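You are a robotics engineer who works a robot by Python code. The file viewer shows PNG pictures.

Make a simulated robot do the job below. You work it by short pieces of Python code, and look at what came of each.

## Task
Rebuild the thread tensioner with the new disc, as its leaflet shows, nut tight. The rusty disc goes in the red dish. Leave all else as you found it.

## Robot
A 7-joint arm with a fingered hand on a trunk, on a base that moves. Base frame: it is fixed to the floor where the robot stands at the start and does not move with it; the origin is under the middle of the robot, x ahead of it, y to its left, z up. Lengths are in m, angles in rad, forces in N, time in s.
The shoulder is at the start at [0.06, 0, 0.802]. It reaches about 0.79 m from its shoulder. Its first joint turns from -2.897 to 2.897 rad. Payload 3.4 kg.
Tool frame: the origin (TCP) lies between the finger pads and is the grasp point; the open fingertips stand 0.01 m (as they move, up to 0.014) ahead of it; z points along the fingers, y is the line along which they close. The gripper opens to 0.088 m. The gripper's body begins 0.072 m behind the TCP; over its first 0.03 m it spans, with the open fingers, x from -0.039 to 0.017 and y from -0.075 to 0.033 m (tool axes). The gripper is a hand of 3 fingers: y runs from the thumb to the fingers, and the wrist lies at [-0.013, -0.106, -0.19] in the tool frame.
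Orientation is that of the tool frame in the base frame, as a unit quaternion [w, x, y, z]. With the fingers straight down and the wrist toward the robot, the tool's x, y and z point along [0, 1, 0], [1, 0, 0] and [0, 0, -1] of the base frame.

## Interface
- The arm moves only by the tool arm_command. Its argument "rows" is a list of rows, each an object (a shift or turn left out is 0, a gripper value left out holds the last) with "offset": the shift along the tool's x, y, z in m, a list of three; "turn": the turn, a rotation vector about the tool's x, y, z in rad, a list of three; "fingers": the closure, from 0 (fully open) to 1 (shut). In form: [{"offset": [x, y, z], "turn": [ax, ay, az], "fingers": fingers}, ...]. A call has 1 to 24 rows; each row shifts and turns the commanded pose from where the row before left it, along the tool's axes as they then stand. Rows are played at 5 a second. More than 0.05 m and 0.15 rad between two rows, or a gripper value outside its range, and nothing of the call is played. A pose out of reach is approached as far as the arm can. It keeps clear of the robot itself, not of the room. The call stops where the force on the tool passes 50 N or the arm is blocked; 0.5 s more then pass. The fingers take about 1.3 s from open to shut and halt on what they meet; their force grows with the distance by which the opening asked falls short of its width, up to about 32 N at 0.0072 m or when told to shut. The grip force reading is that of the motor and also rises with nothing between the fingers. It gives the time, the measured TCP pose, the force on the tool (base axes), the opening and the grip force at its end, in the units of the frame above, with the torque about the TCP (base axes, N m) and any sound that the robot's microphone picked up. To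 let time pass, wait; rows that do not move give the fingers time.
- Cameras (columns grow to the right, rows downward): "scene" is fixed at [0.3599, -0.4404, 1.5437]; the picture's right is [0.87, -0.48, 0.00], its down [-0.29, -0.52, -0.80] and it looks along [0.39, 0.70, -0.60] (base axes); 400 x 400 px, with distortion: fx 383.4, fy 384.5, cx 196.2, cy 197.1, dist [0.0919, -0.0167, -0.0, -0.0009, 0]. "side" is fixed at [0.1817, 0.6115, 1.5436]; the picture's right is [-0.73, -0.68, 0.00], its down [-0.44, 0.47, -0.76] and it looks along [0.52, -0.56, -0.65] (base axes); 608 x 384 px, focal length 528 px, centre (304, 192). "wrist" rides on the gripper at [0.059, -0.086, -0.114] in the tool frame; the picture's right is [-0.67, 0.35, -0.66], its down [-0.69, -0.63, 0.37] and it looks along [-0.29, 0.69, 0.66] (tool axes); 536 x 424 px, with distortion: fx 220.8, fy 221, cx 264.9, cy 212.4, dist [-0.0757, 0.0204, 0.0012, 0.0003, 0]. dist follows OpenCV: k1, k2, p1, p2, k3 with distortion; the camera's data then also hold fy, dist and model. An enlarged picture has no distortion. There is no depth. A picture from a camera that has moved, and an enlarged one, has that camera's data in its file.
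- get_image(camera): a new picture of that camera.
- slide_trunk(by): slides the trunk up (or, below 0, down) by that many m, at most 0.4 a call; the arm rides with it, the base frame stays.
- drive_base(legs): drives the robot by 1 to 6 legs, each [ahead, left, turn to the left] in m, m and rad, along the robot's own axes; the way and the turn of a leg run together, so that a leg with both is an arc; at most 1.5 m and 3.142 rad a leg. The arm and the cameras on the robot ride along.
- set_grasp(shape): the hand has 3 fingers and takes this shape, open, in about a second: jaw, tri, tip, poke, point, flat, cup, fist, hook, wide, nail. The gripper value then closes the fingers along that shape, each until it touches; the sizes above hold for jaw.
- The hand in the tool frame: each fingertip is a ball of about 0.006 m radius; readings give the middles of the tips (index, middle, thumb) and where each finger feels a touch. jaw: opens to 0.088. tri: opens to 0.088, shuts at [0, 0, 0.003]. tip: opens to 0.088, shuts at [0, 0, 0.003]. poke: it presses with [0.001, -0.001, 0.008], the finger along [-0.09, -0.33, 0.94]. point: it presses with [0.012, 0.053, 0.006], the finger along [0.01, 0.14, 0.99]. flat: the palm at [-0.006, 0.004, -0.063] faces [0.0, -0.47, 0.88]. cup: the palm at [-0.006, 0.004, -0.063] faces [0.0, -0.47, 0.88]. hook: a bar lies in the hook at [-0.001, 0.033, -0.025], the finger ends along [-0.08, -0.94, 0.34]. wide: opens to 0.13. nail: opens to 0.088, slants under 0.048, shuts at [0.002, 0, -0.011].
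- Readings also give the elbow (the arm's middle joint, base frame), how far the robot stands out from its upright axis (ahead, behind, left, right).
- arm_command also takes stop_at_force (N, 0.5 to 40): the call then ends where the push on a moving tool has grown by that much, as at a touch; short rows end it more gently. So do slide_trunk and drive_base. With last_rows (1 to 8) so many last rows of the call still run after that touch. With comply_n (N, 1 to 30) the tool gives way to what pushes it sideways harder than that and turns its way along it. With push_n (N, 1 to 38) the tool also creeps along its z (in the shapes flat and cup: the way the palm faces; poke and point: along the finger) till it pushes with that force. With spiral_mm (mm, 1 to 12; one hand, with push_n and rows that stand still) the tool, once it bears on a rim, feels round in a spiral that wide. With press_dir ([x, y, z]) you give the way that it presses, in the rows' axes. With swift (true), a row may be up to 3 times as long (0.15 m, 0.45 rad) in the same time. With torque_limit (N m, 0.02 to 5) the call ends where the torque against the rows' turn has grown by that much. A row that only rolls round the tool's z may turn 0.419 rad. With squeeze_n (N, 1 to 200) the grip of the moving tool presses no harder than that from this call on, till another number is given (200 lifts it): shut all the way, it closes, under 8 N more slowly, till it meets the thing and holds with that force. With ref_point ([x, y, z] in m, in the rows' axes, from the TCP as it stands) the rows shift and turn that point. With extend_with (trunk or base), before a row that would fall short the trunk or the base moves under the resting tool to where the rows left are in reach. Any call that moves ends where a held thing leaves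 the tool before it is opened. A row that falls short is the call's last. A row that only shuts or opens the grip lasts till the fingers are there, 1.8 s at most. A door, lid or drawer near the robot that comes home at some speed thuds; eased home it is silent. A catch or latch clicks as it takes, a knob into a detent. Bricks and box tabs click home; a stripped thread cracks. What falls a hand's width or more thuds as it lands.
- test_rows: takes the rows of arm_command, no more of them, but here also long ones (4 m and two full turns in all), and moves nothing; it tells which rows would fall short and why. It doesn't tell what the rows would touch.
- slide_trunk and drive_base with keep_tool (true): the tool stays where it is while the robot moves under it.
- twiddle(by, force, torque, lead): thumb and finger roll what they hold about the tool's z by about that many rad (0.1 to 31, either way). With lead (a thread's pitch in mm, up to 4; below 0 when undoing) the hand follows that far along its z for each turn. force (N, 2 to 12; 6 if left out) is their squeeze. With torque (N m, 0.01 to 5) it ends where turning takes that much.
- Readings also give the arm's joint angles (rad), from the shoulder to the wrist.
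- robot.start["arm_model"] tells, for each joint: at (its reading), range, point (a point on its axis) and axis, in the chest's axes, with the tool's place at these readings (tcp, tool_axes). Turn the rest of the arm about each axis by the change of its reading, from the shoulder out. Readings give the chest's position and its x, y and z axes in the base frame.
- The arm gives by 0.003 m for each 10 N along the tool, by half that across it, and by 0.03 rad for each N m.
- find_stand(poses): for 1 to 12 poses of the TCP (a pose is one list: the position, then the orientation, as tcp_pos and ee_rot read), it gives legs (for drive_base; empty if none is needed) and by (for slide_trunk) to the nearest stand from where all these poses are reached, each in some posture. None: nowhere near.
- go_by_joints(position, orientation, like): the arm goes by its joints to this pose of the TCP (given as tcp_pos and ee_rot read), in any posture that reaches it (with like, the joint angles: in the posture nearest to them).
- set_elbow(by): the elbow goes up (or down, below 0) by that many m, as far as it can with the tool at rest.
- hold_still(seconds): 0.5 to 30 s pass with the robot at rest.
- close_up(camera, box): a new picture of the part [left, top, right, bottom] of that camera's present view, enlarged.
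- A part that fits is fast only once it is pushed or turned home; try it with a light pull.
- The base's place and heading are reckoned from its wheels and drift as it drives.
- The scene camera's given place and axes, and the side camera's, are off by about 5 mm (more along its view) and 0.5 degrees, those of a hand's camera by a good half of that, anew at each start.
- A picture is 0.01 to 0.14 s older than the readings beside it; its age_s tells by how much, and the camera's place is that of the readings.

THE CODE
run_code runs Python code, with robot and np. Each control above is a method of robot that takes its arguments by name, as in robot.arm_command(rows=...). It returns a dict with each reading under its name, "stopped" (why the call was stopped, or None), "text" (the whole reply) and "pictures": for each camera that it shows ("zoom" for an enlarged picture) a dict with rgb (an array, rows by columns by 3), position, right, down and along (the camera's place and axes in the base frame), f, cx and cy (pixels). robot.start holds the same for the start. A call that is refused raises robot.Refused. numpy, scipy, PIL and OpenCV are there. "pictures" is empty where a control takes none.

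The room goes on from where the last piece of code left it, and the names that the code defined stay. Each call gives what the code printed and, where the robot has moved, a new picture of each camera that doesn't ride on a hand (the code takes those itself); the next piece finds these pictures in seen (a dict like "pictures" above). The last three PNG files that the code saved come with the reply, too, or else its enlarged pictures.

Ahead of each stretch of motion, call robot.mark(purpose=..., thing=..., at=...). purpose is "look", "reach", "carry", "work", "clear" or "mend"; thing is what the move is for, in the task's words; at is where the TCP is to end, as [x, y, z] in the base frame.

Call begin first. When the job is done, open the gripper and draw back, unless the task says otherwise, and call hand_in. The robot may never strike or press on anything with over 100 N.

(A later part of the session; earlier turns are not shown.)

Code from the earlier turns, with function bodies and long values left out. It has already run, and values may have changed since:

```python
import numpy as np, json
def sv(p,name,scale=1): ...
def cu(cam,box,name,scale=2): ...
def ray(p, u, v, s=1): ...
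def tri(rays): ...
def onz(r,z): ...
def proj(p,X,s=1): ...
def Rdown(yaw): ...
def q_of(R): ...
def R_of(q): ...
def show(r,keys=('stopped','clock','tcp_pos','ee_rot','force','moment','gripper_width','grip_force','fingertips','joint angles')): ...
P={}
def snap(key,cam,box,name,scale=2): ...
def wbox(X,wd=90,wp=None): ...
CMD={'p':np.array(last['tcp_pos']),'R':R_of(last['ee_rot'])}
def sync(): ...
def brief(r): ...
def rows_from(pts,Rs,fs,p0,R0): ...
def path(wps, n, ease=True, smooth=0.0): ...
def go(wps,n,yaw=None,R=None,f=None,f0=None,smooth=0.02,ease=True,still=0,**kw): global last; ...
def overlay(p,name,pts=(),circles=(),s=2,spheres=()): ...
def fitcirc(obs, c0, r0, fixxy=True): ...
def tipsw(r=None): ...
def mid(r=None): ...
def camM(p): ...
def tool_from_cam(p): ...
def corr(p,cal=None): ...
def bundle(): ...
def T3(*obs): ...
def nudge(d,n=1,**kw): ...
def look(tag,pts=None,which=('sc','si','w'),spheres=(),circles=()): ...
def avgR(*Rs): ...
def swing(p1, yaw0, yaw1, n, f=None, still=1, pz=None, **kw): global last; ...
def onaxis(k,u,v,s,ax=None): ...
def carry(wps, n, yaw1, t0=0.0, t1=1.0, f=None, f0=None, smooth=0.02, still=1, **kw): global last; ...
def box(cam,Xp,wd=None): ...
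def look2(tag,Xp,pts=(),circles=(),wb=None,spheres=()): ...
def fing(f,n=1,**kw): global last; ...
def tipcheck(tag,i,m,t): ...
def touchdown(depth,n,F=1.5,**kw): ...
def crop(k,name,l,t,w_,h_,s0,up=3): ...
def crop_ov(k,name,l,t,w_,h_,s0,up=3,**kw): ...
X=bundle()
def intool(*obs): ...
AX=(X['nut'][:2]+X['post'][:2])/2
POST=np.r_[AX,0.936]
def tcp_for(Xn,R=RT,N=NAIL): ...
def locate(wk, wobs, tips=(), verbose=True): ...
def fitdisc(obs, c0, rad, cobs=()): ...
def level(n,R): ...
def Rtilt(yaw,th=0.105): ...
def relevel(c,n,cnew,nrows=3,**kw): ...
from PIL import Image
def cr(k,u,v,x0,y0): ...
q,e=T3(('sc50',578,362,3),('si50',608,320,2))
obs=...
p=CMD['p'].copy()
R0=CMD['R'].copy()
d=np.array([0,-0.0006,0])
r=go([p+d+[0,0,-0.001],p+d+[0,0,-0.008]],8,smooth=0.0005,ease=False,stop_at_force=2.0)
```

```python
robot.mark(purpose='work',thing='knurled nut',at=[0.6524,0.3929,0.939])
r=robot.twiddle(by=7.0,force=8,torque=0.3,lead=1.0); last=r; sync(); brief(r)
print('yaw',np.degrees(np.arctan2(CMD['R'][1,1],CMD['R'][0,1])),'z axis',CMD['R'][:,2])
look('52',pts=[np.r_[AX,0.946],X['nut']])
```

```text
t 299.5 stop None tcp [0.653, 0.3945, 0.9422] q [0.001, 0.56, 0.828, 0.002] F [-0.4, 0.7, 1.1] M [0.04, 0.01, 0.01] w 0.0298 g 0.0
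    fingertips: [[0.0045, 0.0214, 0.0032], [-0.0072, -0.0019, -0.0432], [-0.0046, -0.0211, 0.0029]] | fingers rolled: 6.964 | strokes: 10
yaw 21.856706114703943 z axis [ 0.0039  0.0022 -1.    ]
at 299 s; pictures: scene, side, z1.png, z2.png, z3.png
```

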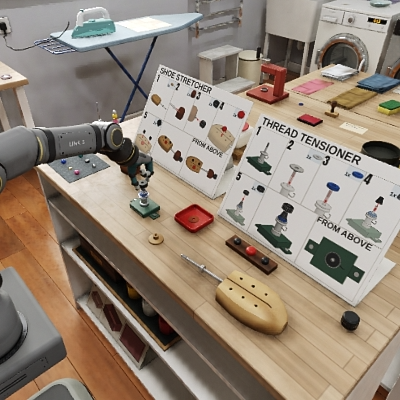

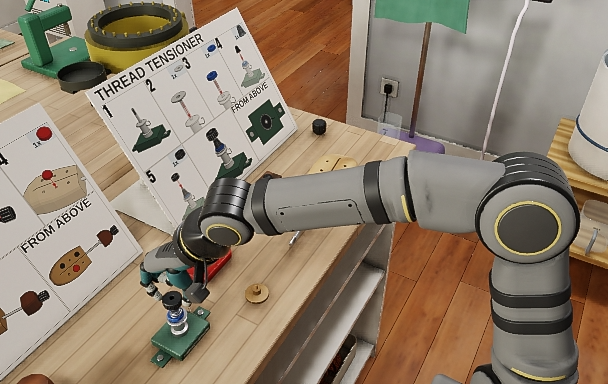

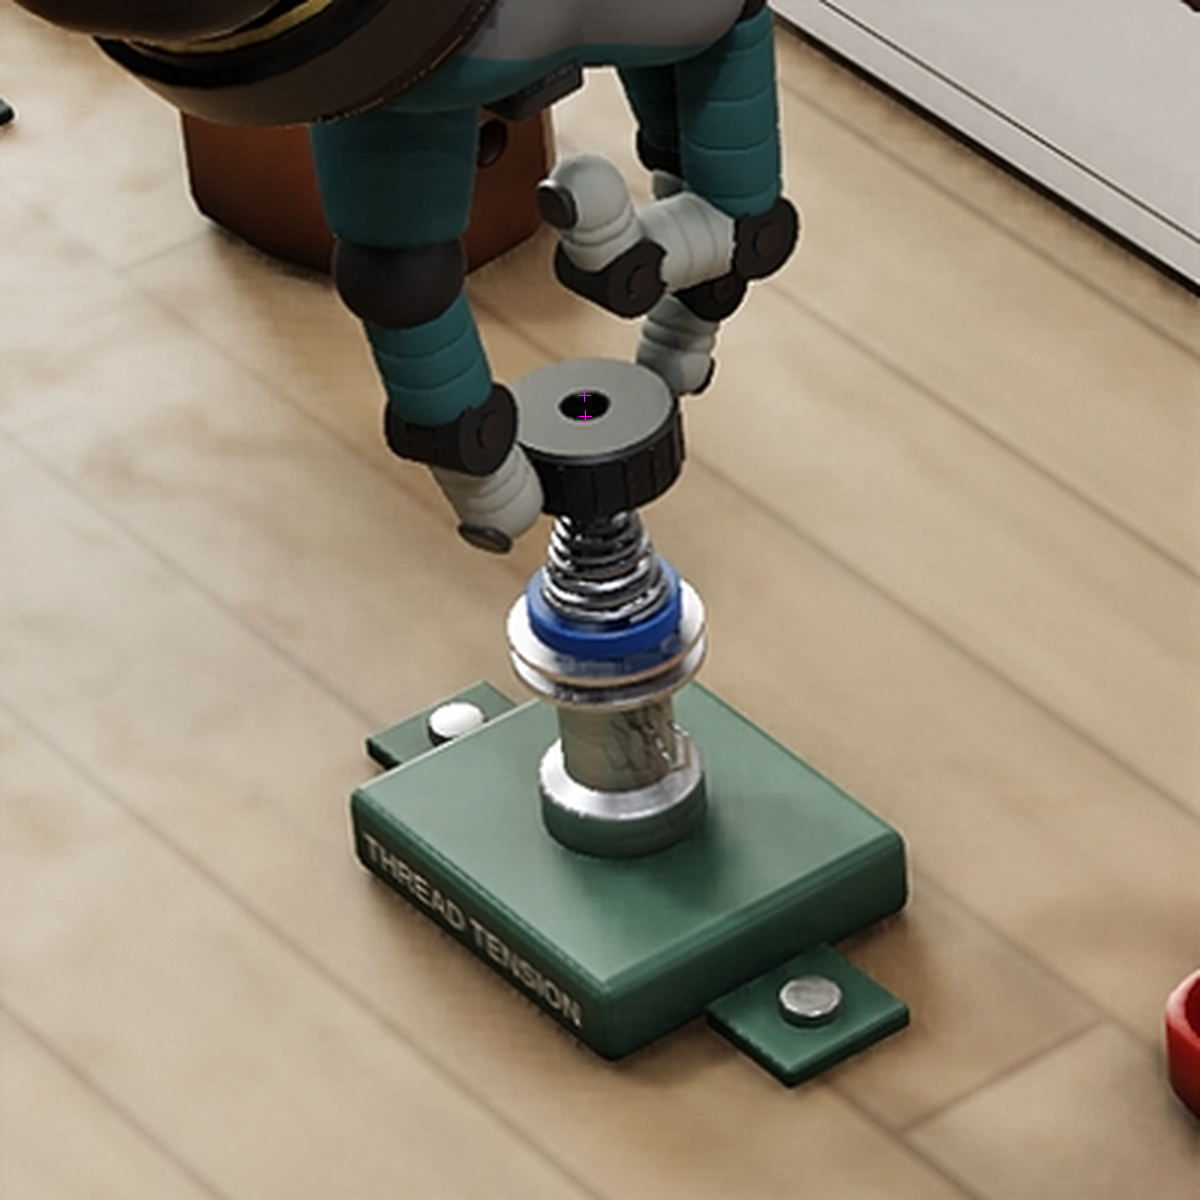

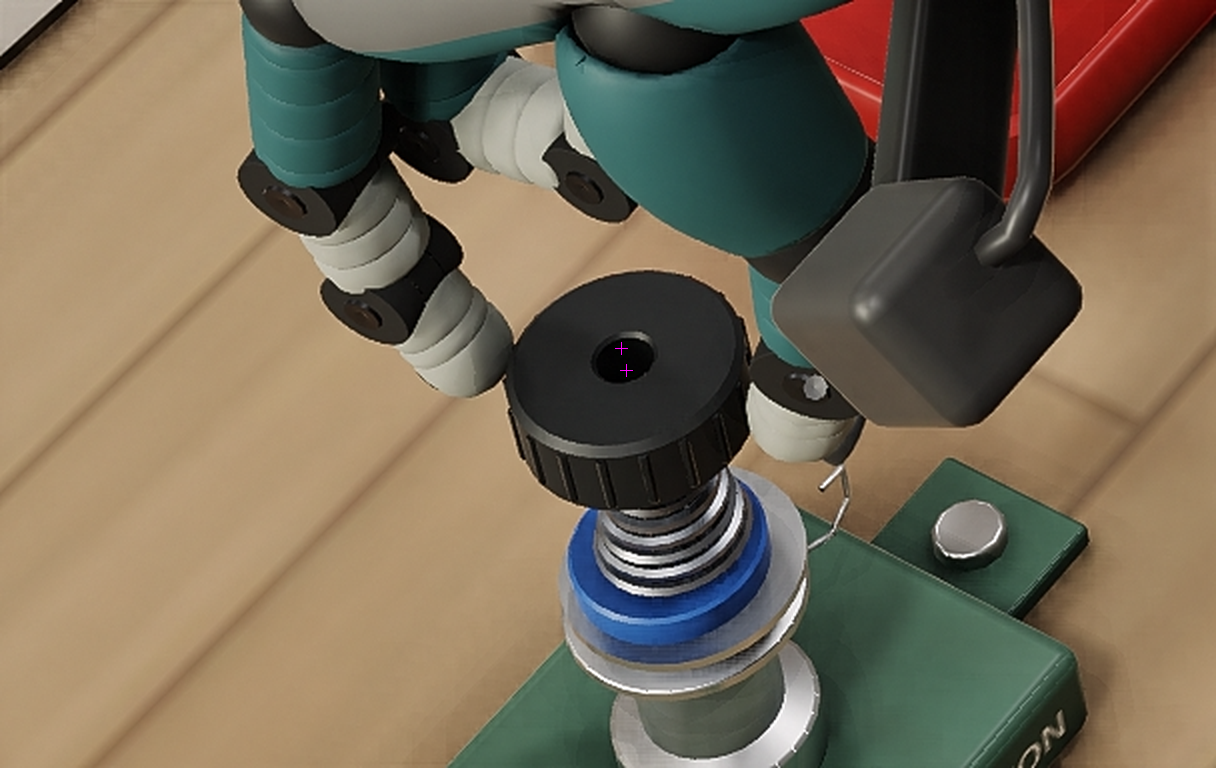

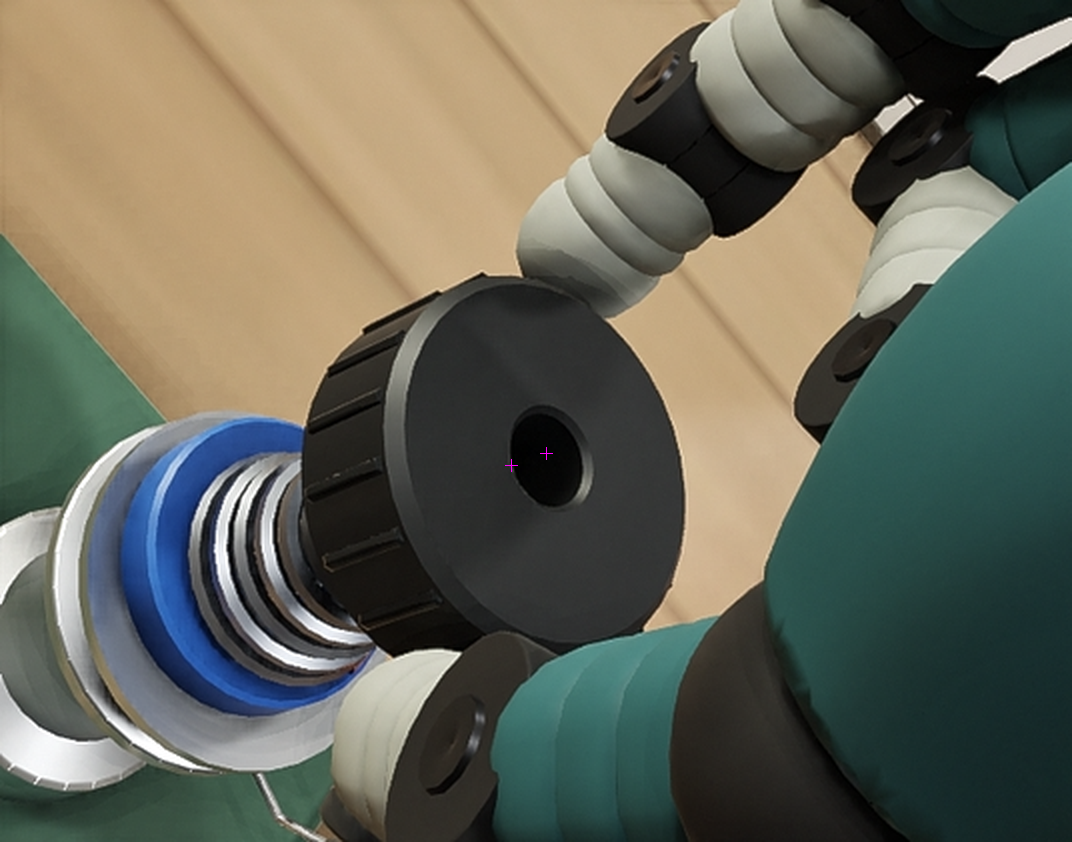

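```python
q,e=T3(('sc52',584,405,3),('si52',624,357,2)); print('nut top before',q,e)
r=robot.twiddle(by=18.0,force=8,torque=0.3,lead=1.0); last=r; sync(); brief(r)
print('yaw',np.degrees(np.arctan2(CMD['R'][1,1],CMD['R'][0,1])),'z axis',CMD['R'][:,2])
look('53',pts=[X['nut']])
```

```text
nut top before [0.6523 0.3929 0.9445] [0.09 0.09]
t 366.9 stop None tcp [0.6479, 0.3986, 0.9387] q [0.004, 0.572, 0.82, 0.003] F [-0.6, 1.3, -0.4] M [0.02, 0.0, 0.03] w 0.0341 g 0.0
    mean force: [0.0, 2.53, -0.27] | fingertips: [[0.0004, 0.0231, 0.0047], [-0.0078, -0.003, -0.0401], [-0.0002, -0.0237, 0.0019]] | fingers rolled: 17.994 | strokes: 25
yaw 20.2046045457471 z axis [ 0.01    0.0003 -0.9999]
at 367 s; pictures: scene, side, z1.png, z2.png, z3.png
```

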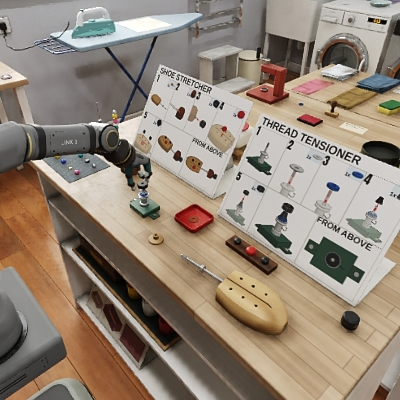

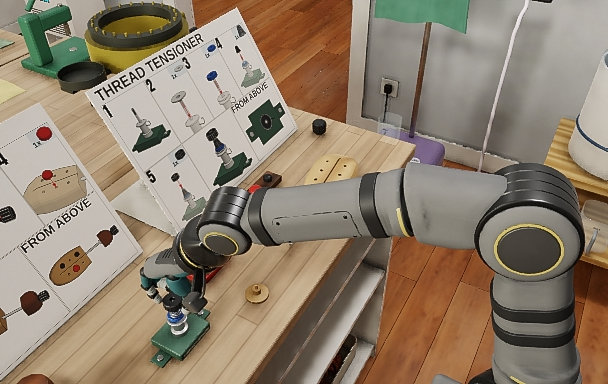

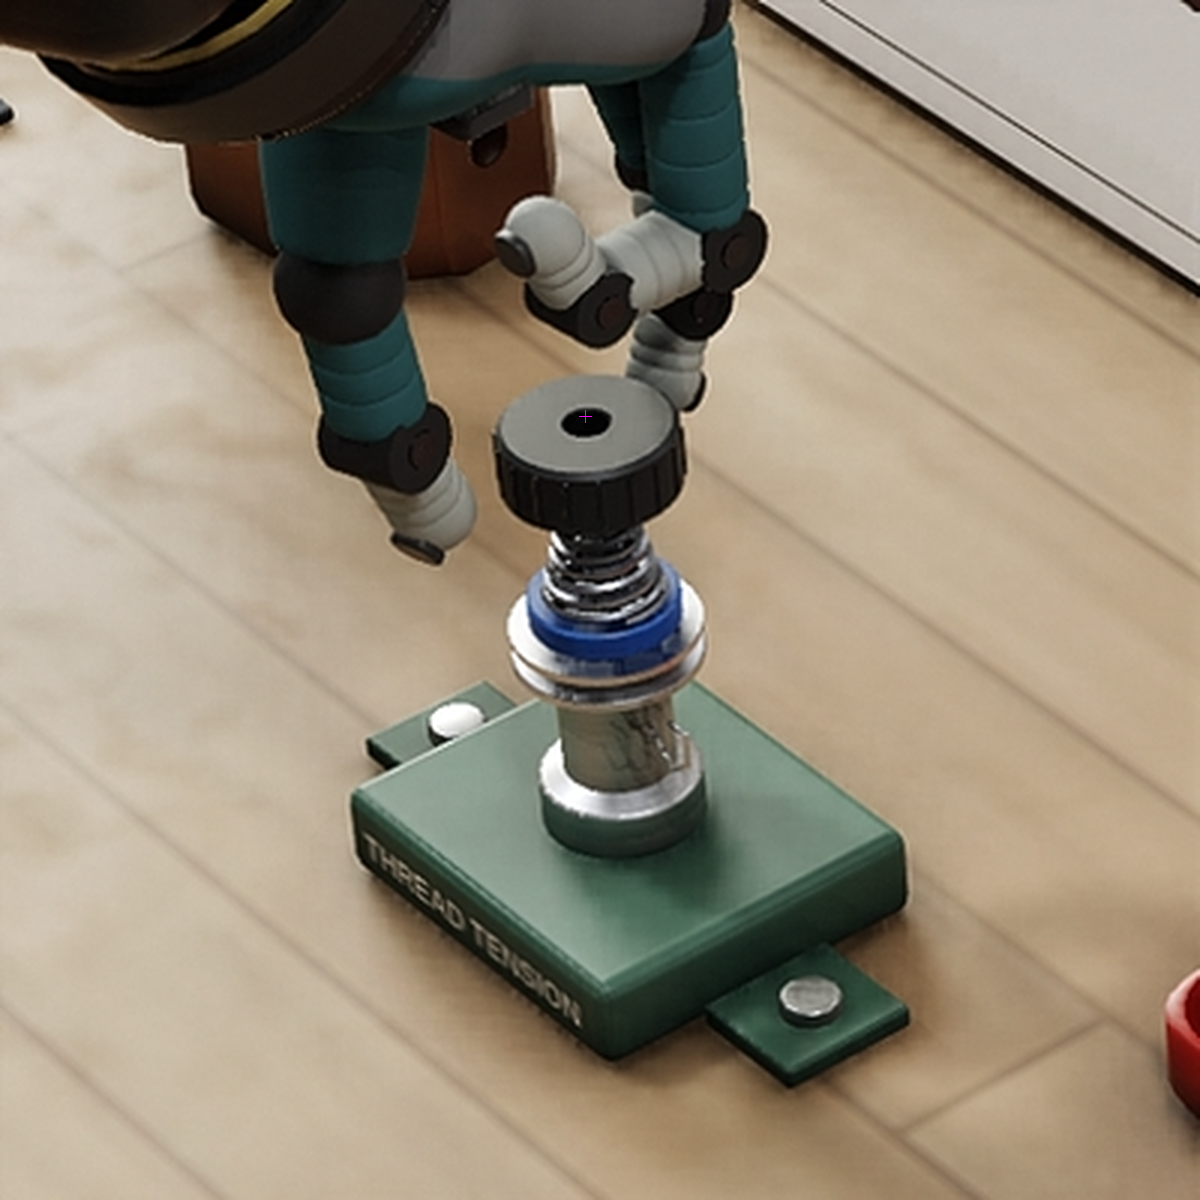

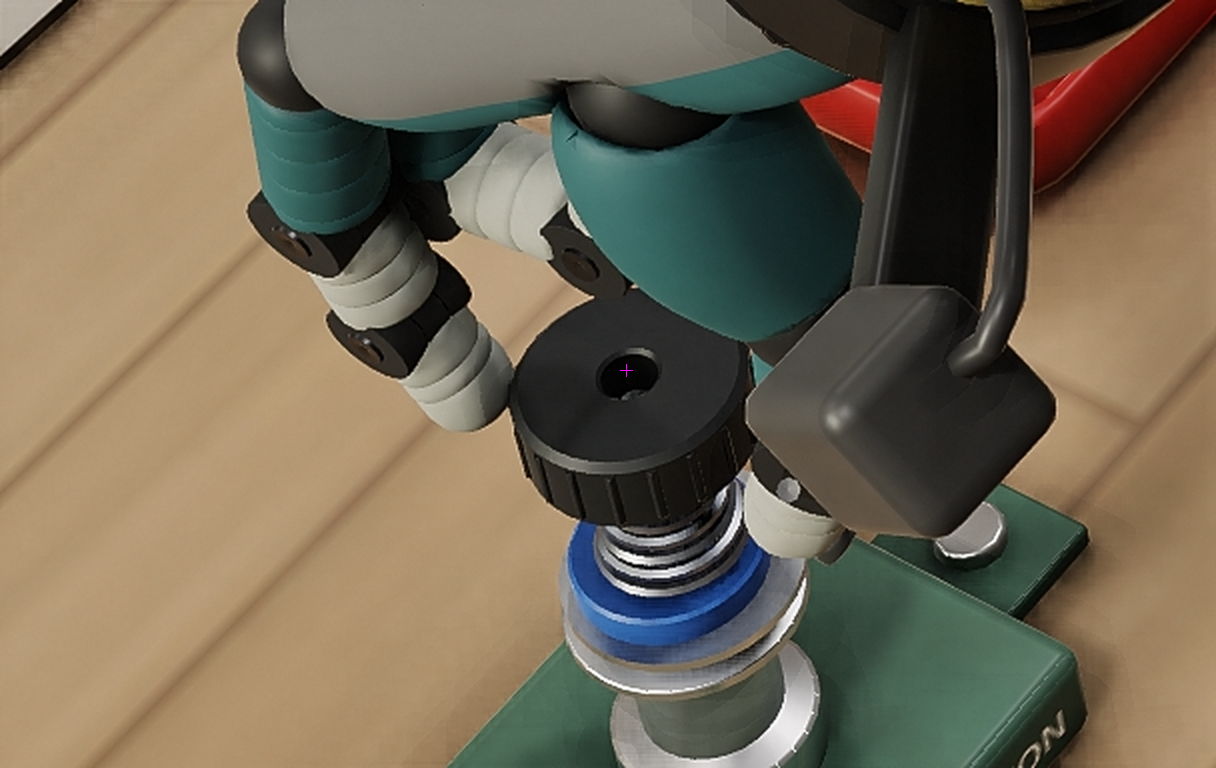

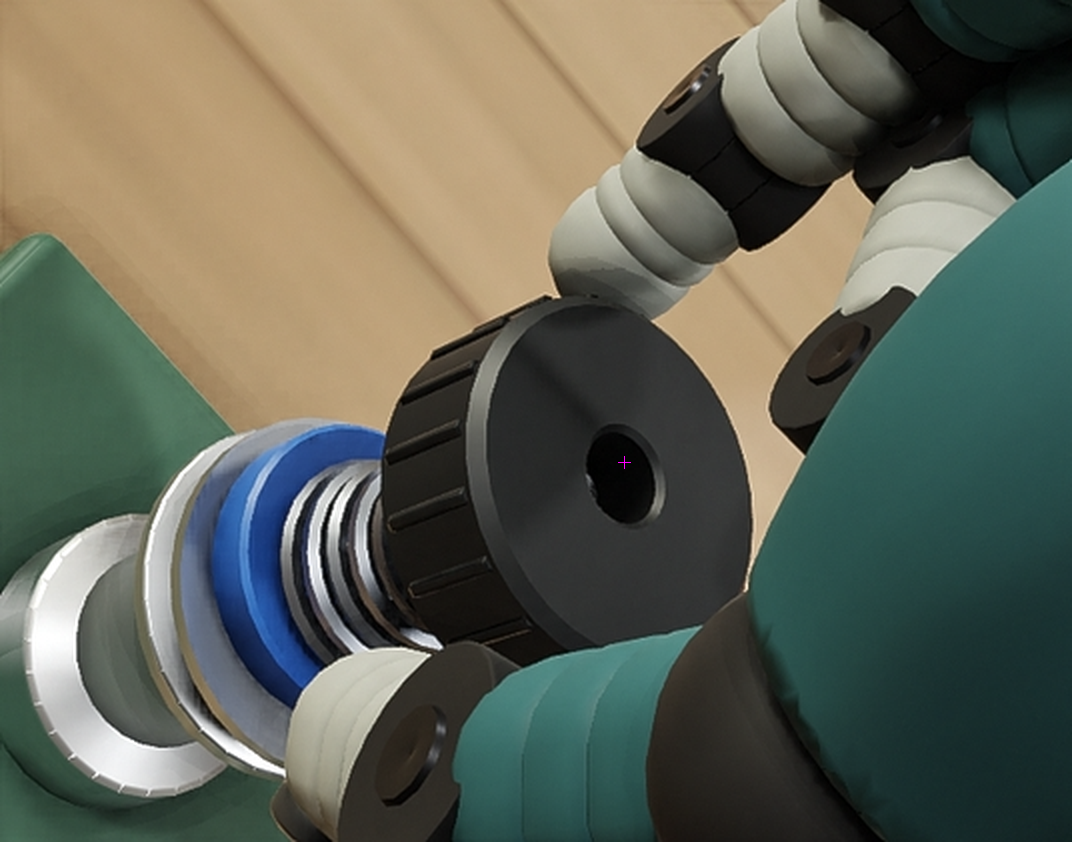

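```python
print(last['text'])
q,e=T3(('sc53',586,422,3),('si53',628,374,2)); print('nut top',q,e); NQ=q
for nm,o in (('index',(669,385,468,383)),('thumb',(436,514,797,512))):
    t_,e=T3(('sc53',o[0],o[1],3),('si53',o[2],o[3],2))
    print(nm,t_,e,np.round(1000*(CMD['R'].T@(t_-NQ)),1))
T,R,tps=locate('w53',[(NQ,625,474)],[('sc53',2,436,514,3),('si53',0,468,383,2),('si53',2,797,512,2)])
print(list(P.keys()))
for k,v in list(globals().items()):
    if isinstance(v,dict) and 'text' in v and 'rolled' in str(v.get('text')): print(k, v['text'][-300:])
```

```text
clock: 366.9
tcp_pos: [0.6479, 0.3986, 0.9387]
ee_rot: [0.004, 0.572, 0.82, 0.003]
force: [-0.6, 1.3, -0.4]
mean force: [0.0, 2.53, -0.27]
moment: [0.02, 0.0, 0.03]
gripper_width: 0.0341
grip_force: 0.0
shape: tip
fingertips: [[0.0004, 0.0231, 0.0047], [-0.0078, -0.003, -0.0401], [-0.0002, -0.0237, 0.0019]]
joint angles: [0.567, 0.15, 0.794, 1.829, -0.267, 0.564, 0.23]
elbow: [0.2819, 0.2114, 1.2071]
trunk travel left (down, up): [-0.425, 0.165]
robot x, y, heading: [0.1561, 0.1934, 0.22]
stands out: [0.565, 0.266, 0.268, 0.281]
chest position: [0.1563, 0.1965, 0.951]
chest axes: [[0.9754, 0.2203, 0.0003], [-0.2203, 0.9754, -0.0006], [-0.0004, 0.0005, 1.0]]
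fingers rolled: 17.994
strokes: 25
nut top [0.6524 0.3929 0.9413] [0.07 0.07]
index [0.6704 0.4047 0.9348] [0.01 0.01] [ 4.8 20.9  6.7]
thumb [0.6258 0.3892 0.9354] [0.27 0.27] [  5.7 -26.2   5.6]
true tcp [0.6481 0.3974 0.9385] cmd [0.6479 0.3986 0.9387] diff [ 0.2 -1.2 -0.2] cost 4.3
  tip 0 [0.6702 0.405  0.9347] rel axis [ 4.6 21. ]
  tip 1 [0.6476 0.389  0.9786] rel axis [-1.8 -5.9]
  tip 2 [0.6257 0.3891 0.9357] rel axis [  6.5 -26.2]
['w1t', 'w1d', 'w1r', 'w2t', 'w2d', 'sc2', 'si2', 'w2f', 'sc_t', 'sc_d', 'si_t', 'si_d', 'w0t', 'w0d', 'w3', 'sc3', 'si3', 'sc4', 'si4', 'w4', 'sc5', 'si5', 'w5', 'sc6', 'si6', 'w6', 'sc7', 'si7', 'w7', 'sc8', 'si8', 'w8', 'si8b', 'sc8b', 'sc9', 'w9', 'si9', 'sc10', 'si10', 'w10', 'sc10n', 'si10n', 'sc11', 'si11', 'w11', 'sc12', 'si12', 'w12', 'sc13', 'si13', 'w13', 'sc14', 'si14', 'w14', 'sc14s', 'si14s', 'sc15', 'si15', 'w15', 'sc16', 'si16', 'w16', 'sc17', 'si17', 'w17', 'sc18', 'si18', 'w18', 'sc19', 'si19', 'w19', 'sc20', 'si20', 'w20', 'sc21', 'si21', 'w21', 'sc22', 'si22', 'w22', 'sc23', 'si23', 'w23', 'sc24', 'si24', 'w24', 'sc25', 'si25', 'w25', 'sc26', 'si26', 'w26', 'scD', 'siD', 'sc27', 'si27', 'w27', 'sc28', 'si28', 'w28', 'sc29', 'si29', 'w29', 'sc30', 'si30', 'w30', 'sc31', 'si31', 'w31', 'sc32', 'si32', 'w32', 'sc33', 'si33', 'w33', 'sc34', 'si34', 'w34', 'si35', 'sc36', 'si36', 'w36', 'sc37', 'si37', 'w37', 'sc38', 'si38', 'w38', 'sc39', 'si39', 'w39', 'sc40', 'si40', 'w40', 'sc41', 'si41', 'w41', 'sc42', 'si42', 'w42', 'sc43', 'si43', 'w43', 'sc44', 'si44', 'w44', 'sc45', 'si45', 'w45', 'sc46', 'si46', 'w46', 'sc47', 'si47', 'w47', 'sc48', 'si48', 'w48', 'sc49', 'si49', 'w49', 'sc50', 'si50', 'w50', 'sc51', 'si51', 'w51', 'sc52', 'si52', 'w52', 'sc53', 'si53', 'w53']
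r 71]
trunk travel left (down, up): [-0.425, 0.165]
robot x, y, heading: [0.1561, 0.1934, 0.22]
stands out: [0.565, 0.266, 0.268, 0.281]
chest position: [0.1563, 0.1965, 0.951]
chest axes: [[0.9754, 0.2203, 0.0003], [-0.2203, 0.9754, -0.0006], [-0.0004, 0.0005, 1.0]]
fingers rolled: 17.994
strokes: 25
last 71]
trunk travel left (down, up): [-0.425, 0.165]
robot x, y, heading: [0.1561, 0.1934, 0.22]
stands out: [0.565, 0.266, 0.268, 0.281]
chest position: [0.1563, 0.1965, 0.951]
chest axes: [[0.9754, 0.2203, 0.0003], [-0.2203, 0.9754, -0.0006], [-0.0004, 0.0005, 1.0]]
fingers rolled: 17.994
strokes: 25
at 367 s; pictures: none, as the robot has not moved
```

```python
robot.mark(purpose='reach',thing='knurled nut',at=[0.6524,0.3929,0.9385])
d=CMD['R']@np.array([-0.0054,0.0026,0]); d[2]=0
r=go([CMD['p']+d],2,yaw=np.radians(20.2),ease=False,still=0)
r=fing(1.0,2,squeeze_n=22)
look('54',pts=[NQ])
```

```text
t 367.7 stop None tcp [0.6515, 0.3942, 0.9385] q [0.001, 0.571, 0.821, -0.003] F [-0.6, -0.1, 0.6] M [0.03, -0.04, 0.02] w 0.0341 g 0.1
    fingertips: [[0.0004, 0.0231, 0.0047], [-0.0078, -0.003, -0.0401], [-0.0002, -0.0237, 0.0019]] | joints allow a turn about the tool's z of: [2.094, -2.094]
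t 369.3 stop None tcp [0.6518, 0.3947, 0.9382] q [0.001, 0.571, 0.821, -0.002] F [1.0, 0.7, -0.4] M [0.01, -0.03, -0.03] w 0.0202 g 19.6
    mean force: [1.05, 0.25, 0.27] | fingertips: [[0.0018, 0.0164, 0.0038], [-0.008, -0.0021, -0.0459], [0.0001, -0.0158, 0.0028]] | touch: [[0.0017, 0.0135, 0.0041], -, [-0.0003, -0.0134, 0.0021]] | joints allow a turn about the tool's z of: [2.094, -2.094]
at 369 s; pictures: scene, side, z1.png, z2.png, z3.png
```

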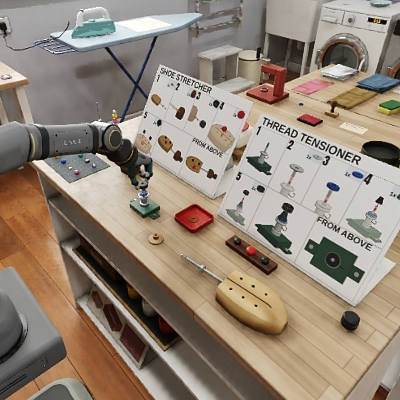

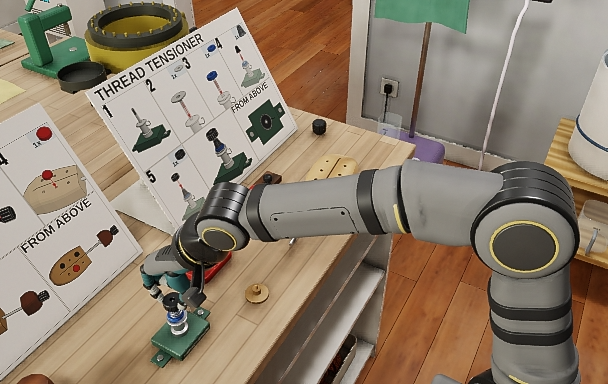

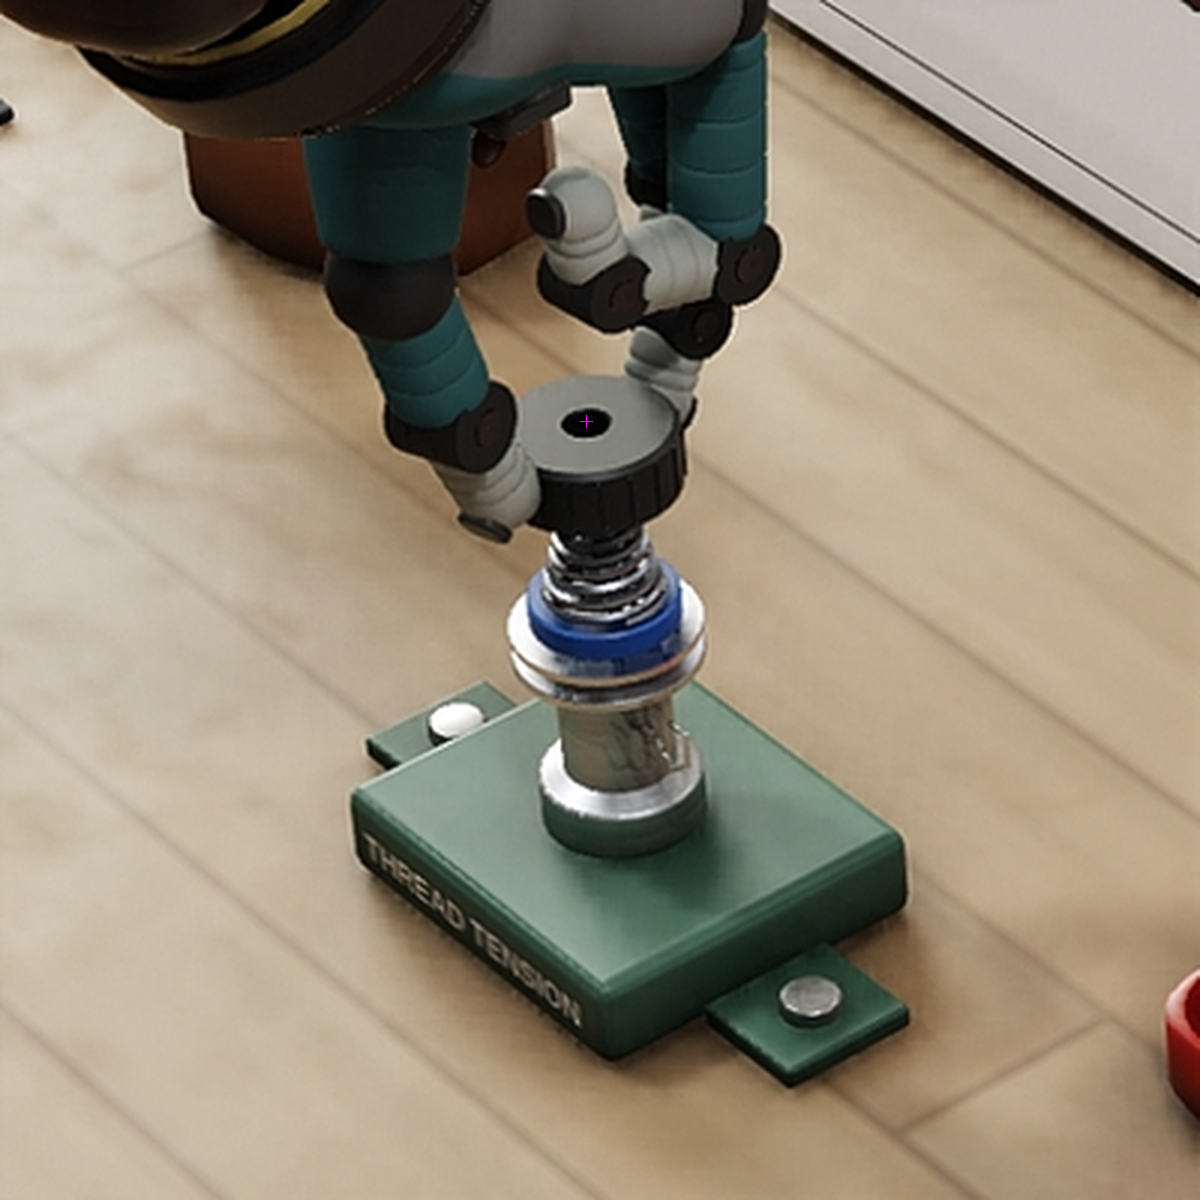

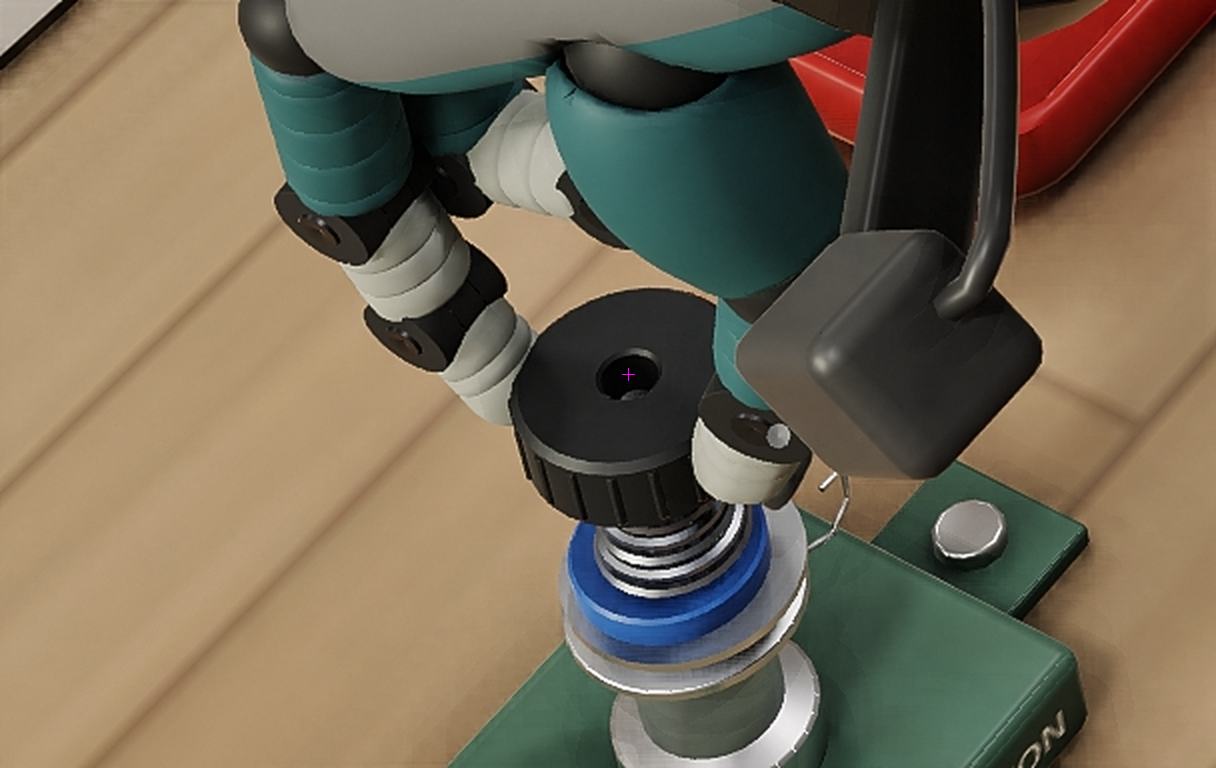

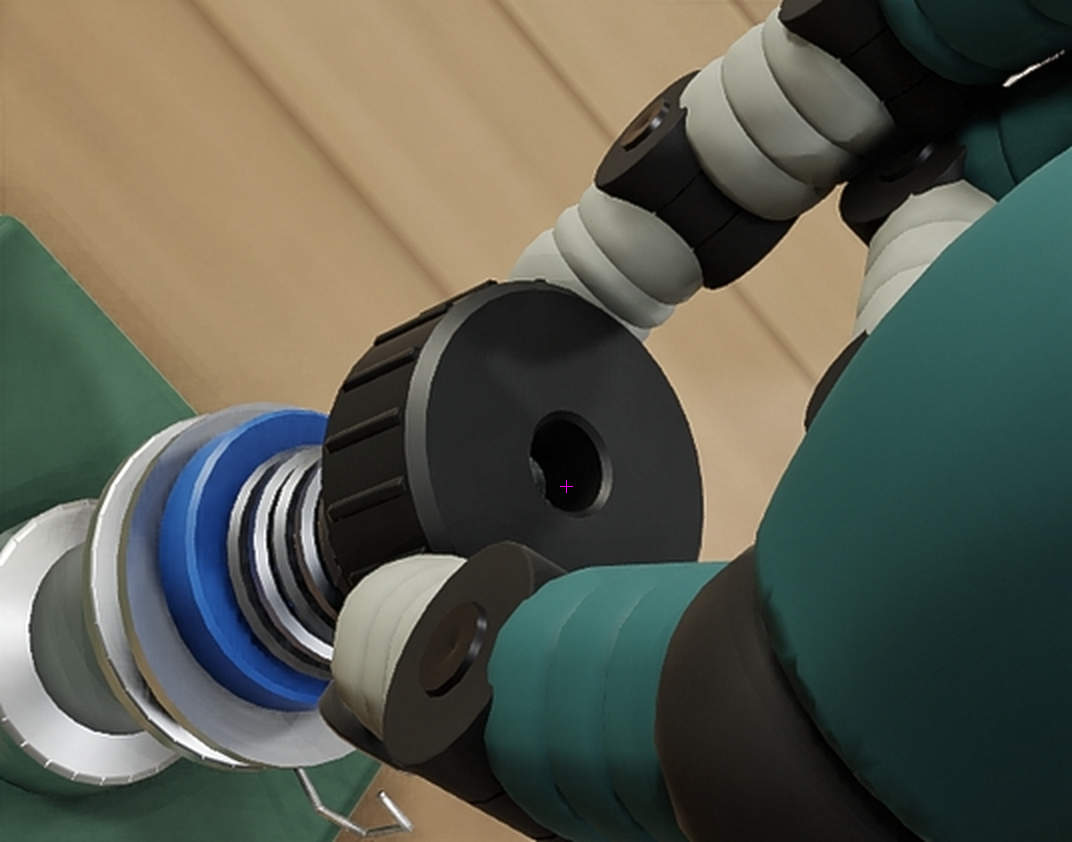

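```python
robot.mark(purpose='work',thing='knurled nut',at=[0.6524,0.3929,0.9383])
def yawof(r): R_=R_of(r['ee_rot']); return np.degrees(np.arctan2(R_[1,1],R_[0,1]))
r=robot.arm_command(rows=[{'turn':[0,0,0.05]}]*14,torque_limit=0.25); last=r; brief(r); print('yaw',yawof(r))
look('55',pts=[NQ])
```

```text
t 373.2 stop stopped in row 11: the torque grew by the amount asked; the commanded pose is now the measured one tcp [0.6526, 0.3939, 0.9382] q [0.001, 0.751, 0.66, 0.001] F [0.6, -1.1, -0.9] M [0.01, 0.01, 0.27] w 0.0186 g 21.8
    fingertips: [[0.0002, 0.0165, 0.0035], [-0.0068, -0.0017, -0.0493], [-0.0011, -0.0166, 0.0024]] | touch: [[-0.0013, 0.0132, 0.0028], -, [-0.0006, -0.0142, 0.0025]] | joints allow a turn about the tool's z of: [1.571, -2.618] | stopped in row 11: the torque grew by the amount asked; the commanded pose is now the measured one
yaw -7.380177779128657
at 373 s; pictures: scene, side, z1.png, z2.png, z3.png
```

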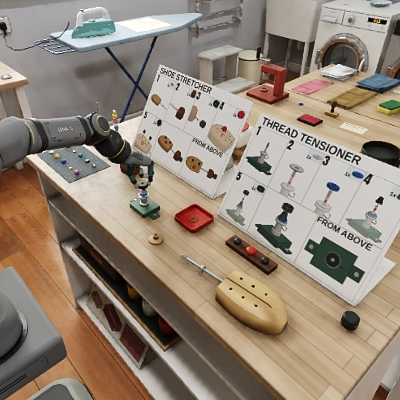

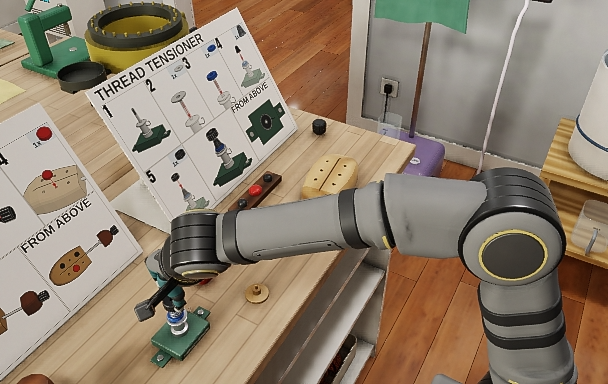

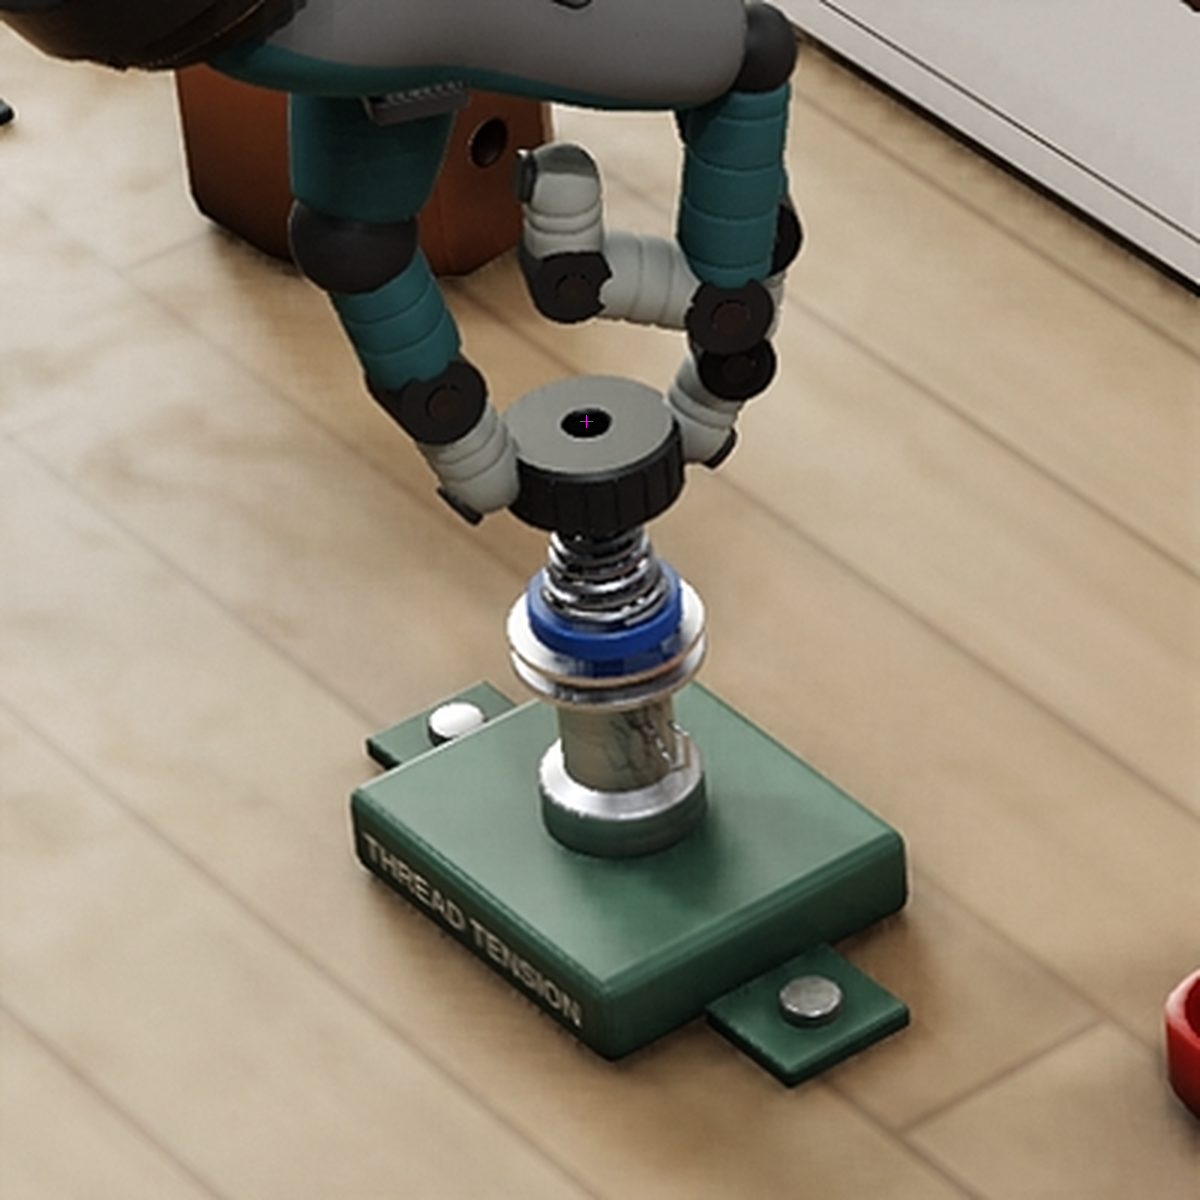

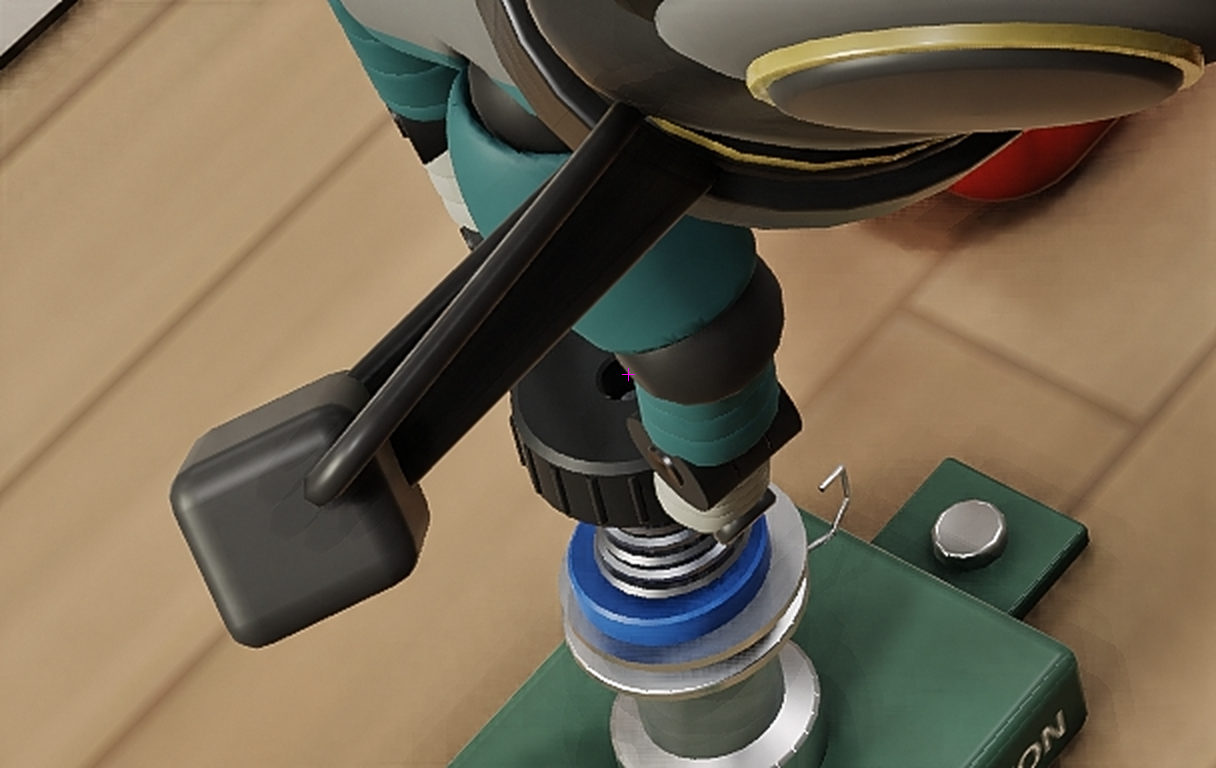

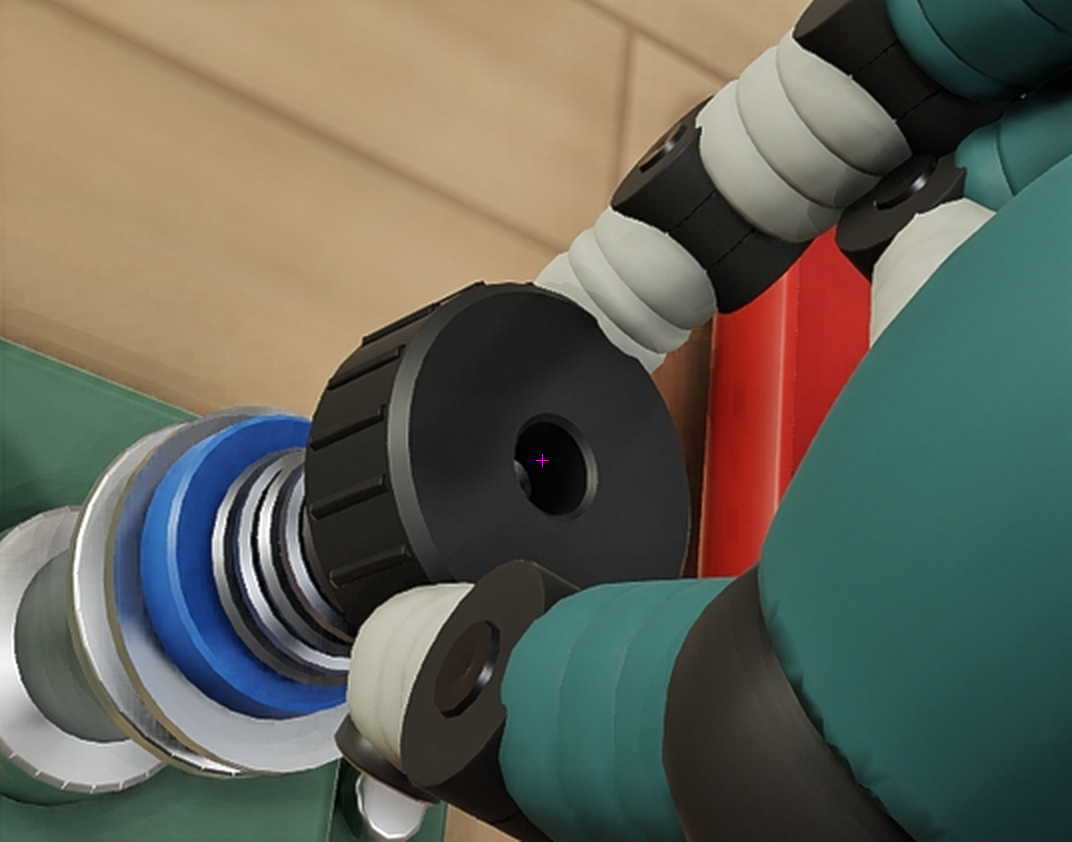

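```python
r=robot.arm_command(rows=[{'turn':[0,0,0.03],'fingers':1.0}]*5,torque_limit=0.14,squeeze_n=30); last=r; brief(r); print('yaw',yawof(r))
look('56',pts=[NQ])
def strip(keys,bx,s,name):
    ims=[]
    for k in keys:
        im=Image.fromarray(P[k]['rgb']).crop(bx); a=np.clip((np.asarray(im)/255.)**0.5*255,0,255).astype(np.uint8)
        ims.append(Image.fromarray(a).resize((im.width*s,im.height*s),Image.LANCZOS))
    out=Image.new('RGB',(ims[0].width,sum(i.height for i in ims)))
    for n_,i in enumerate(ims): out.paste(i,(0,n_*i.height))
    out.save(name)
strip(['si54','si55','si56'],(245,200,385,275),6,'z4.png')
strip(['sc54','sc55','sc56'],(160,145,235,183),11,'z5.png')
```

```text
t 374.6 stop None tcp [0.6524, 0.3937, 0.938] q [0.002, 0.797, 0.604, 0.001] F [1.6, -0.4, 0.6] M [0.0, 0.01, 0.36] w 0.0173 g 29.9
    fingertips: [[0.0002, 0.0165, 0.0035], [-0.0068, -0.0017, -0.0493], [-0.0011, -0.0166, 0.0024]] | touch: [[-0.0013, 0.0141, 0.0025], -, [0.0002, -0.0143, 0.0018]] | joints allow a turn about the tool's z of: [1.396, -2.618]
yaw -15.687148172957588
at 375 s; pictures: scene, side, z3.png, z4.png, z5.png
```

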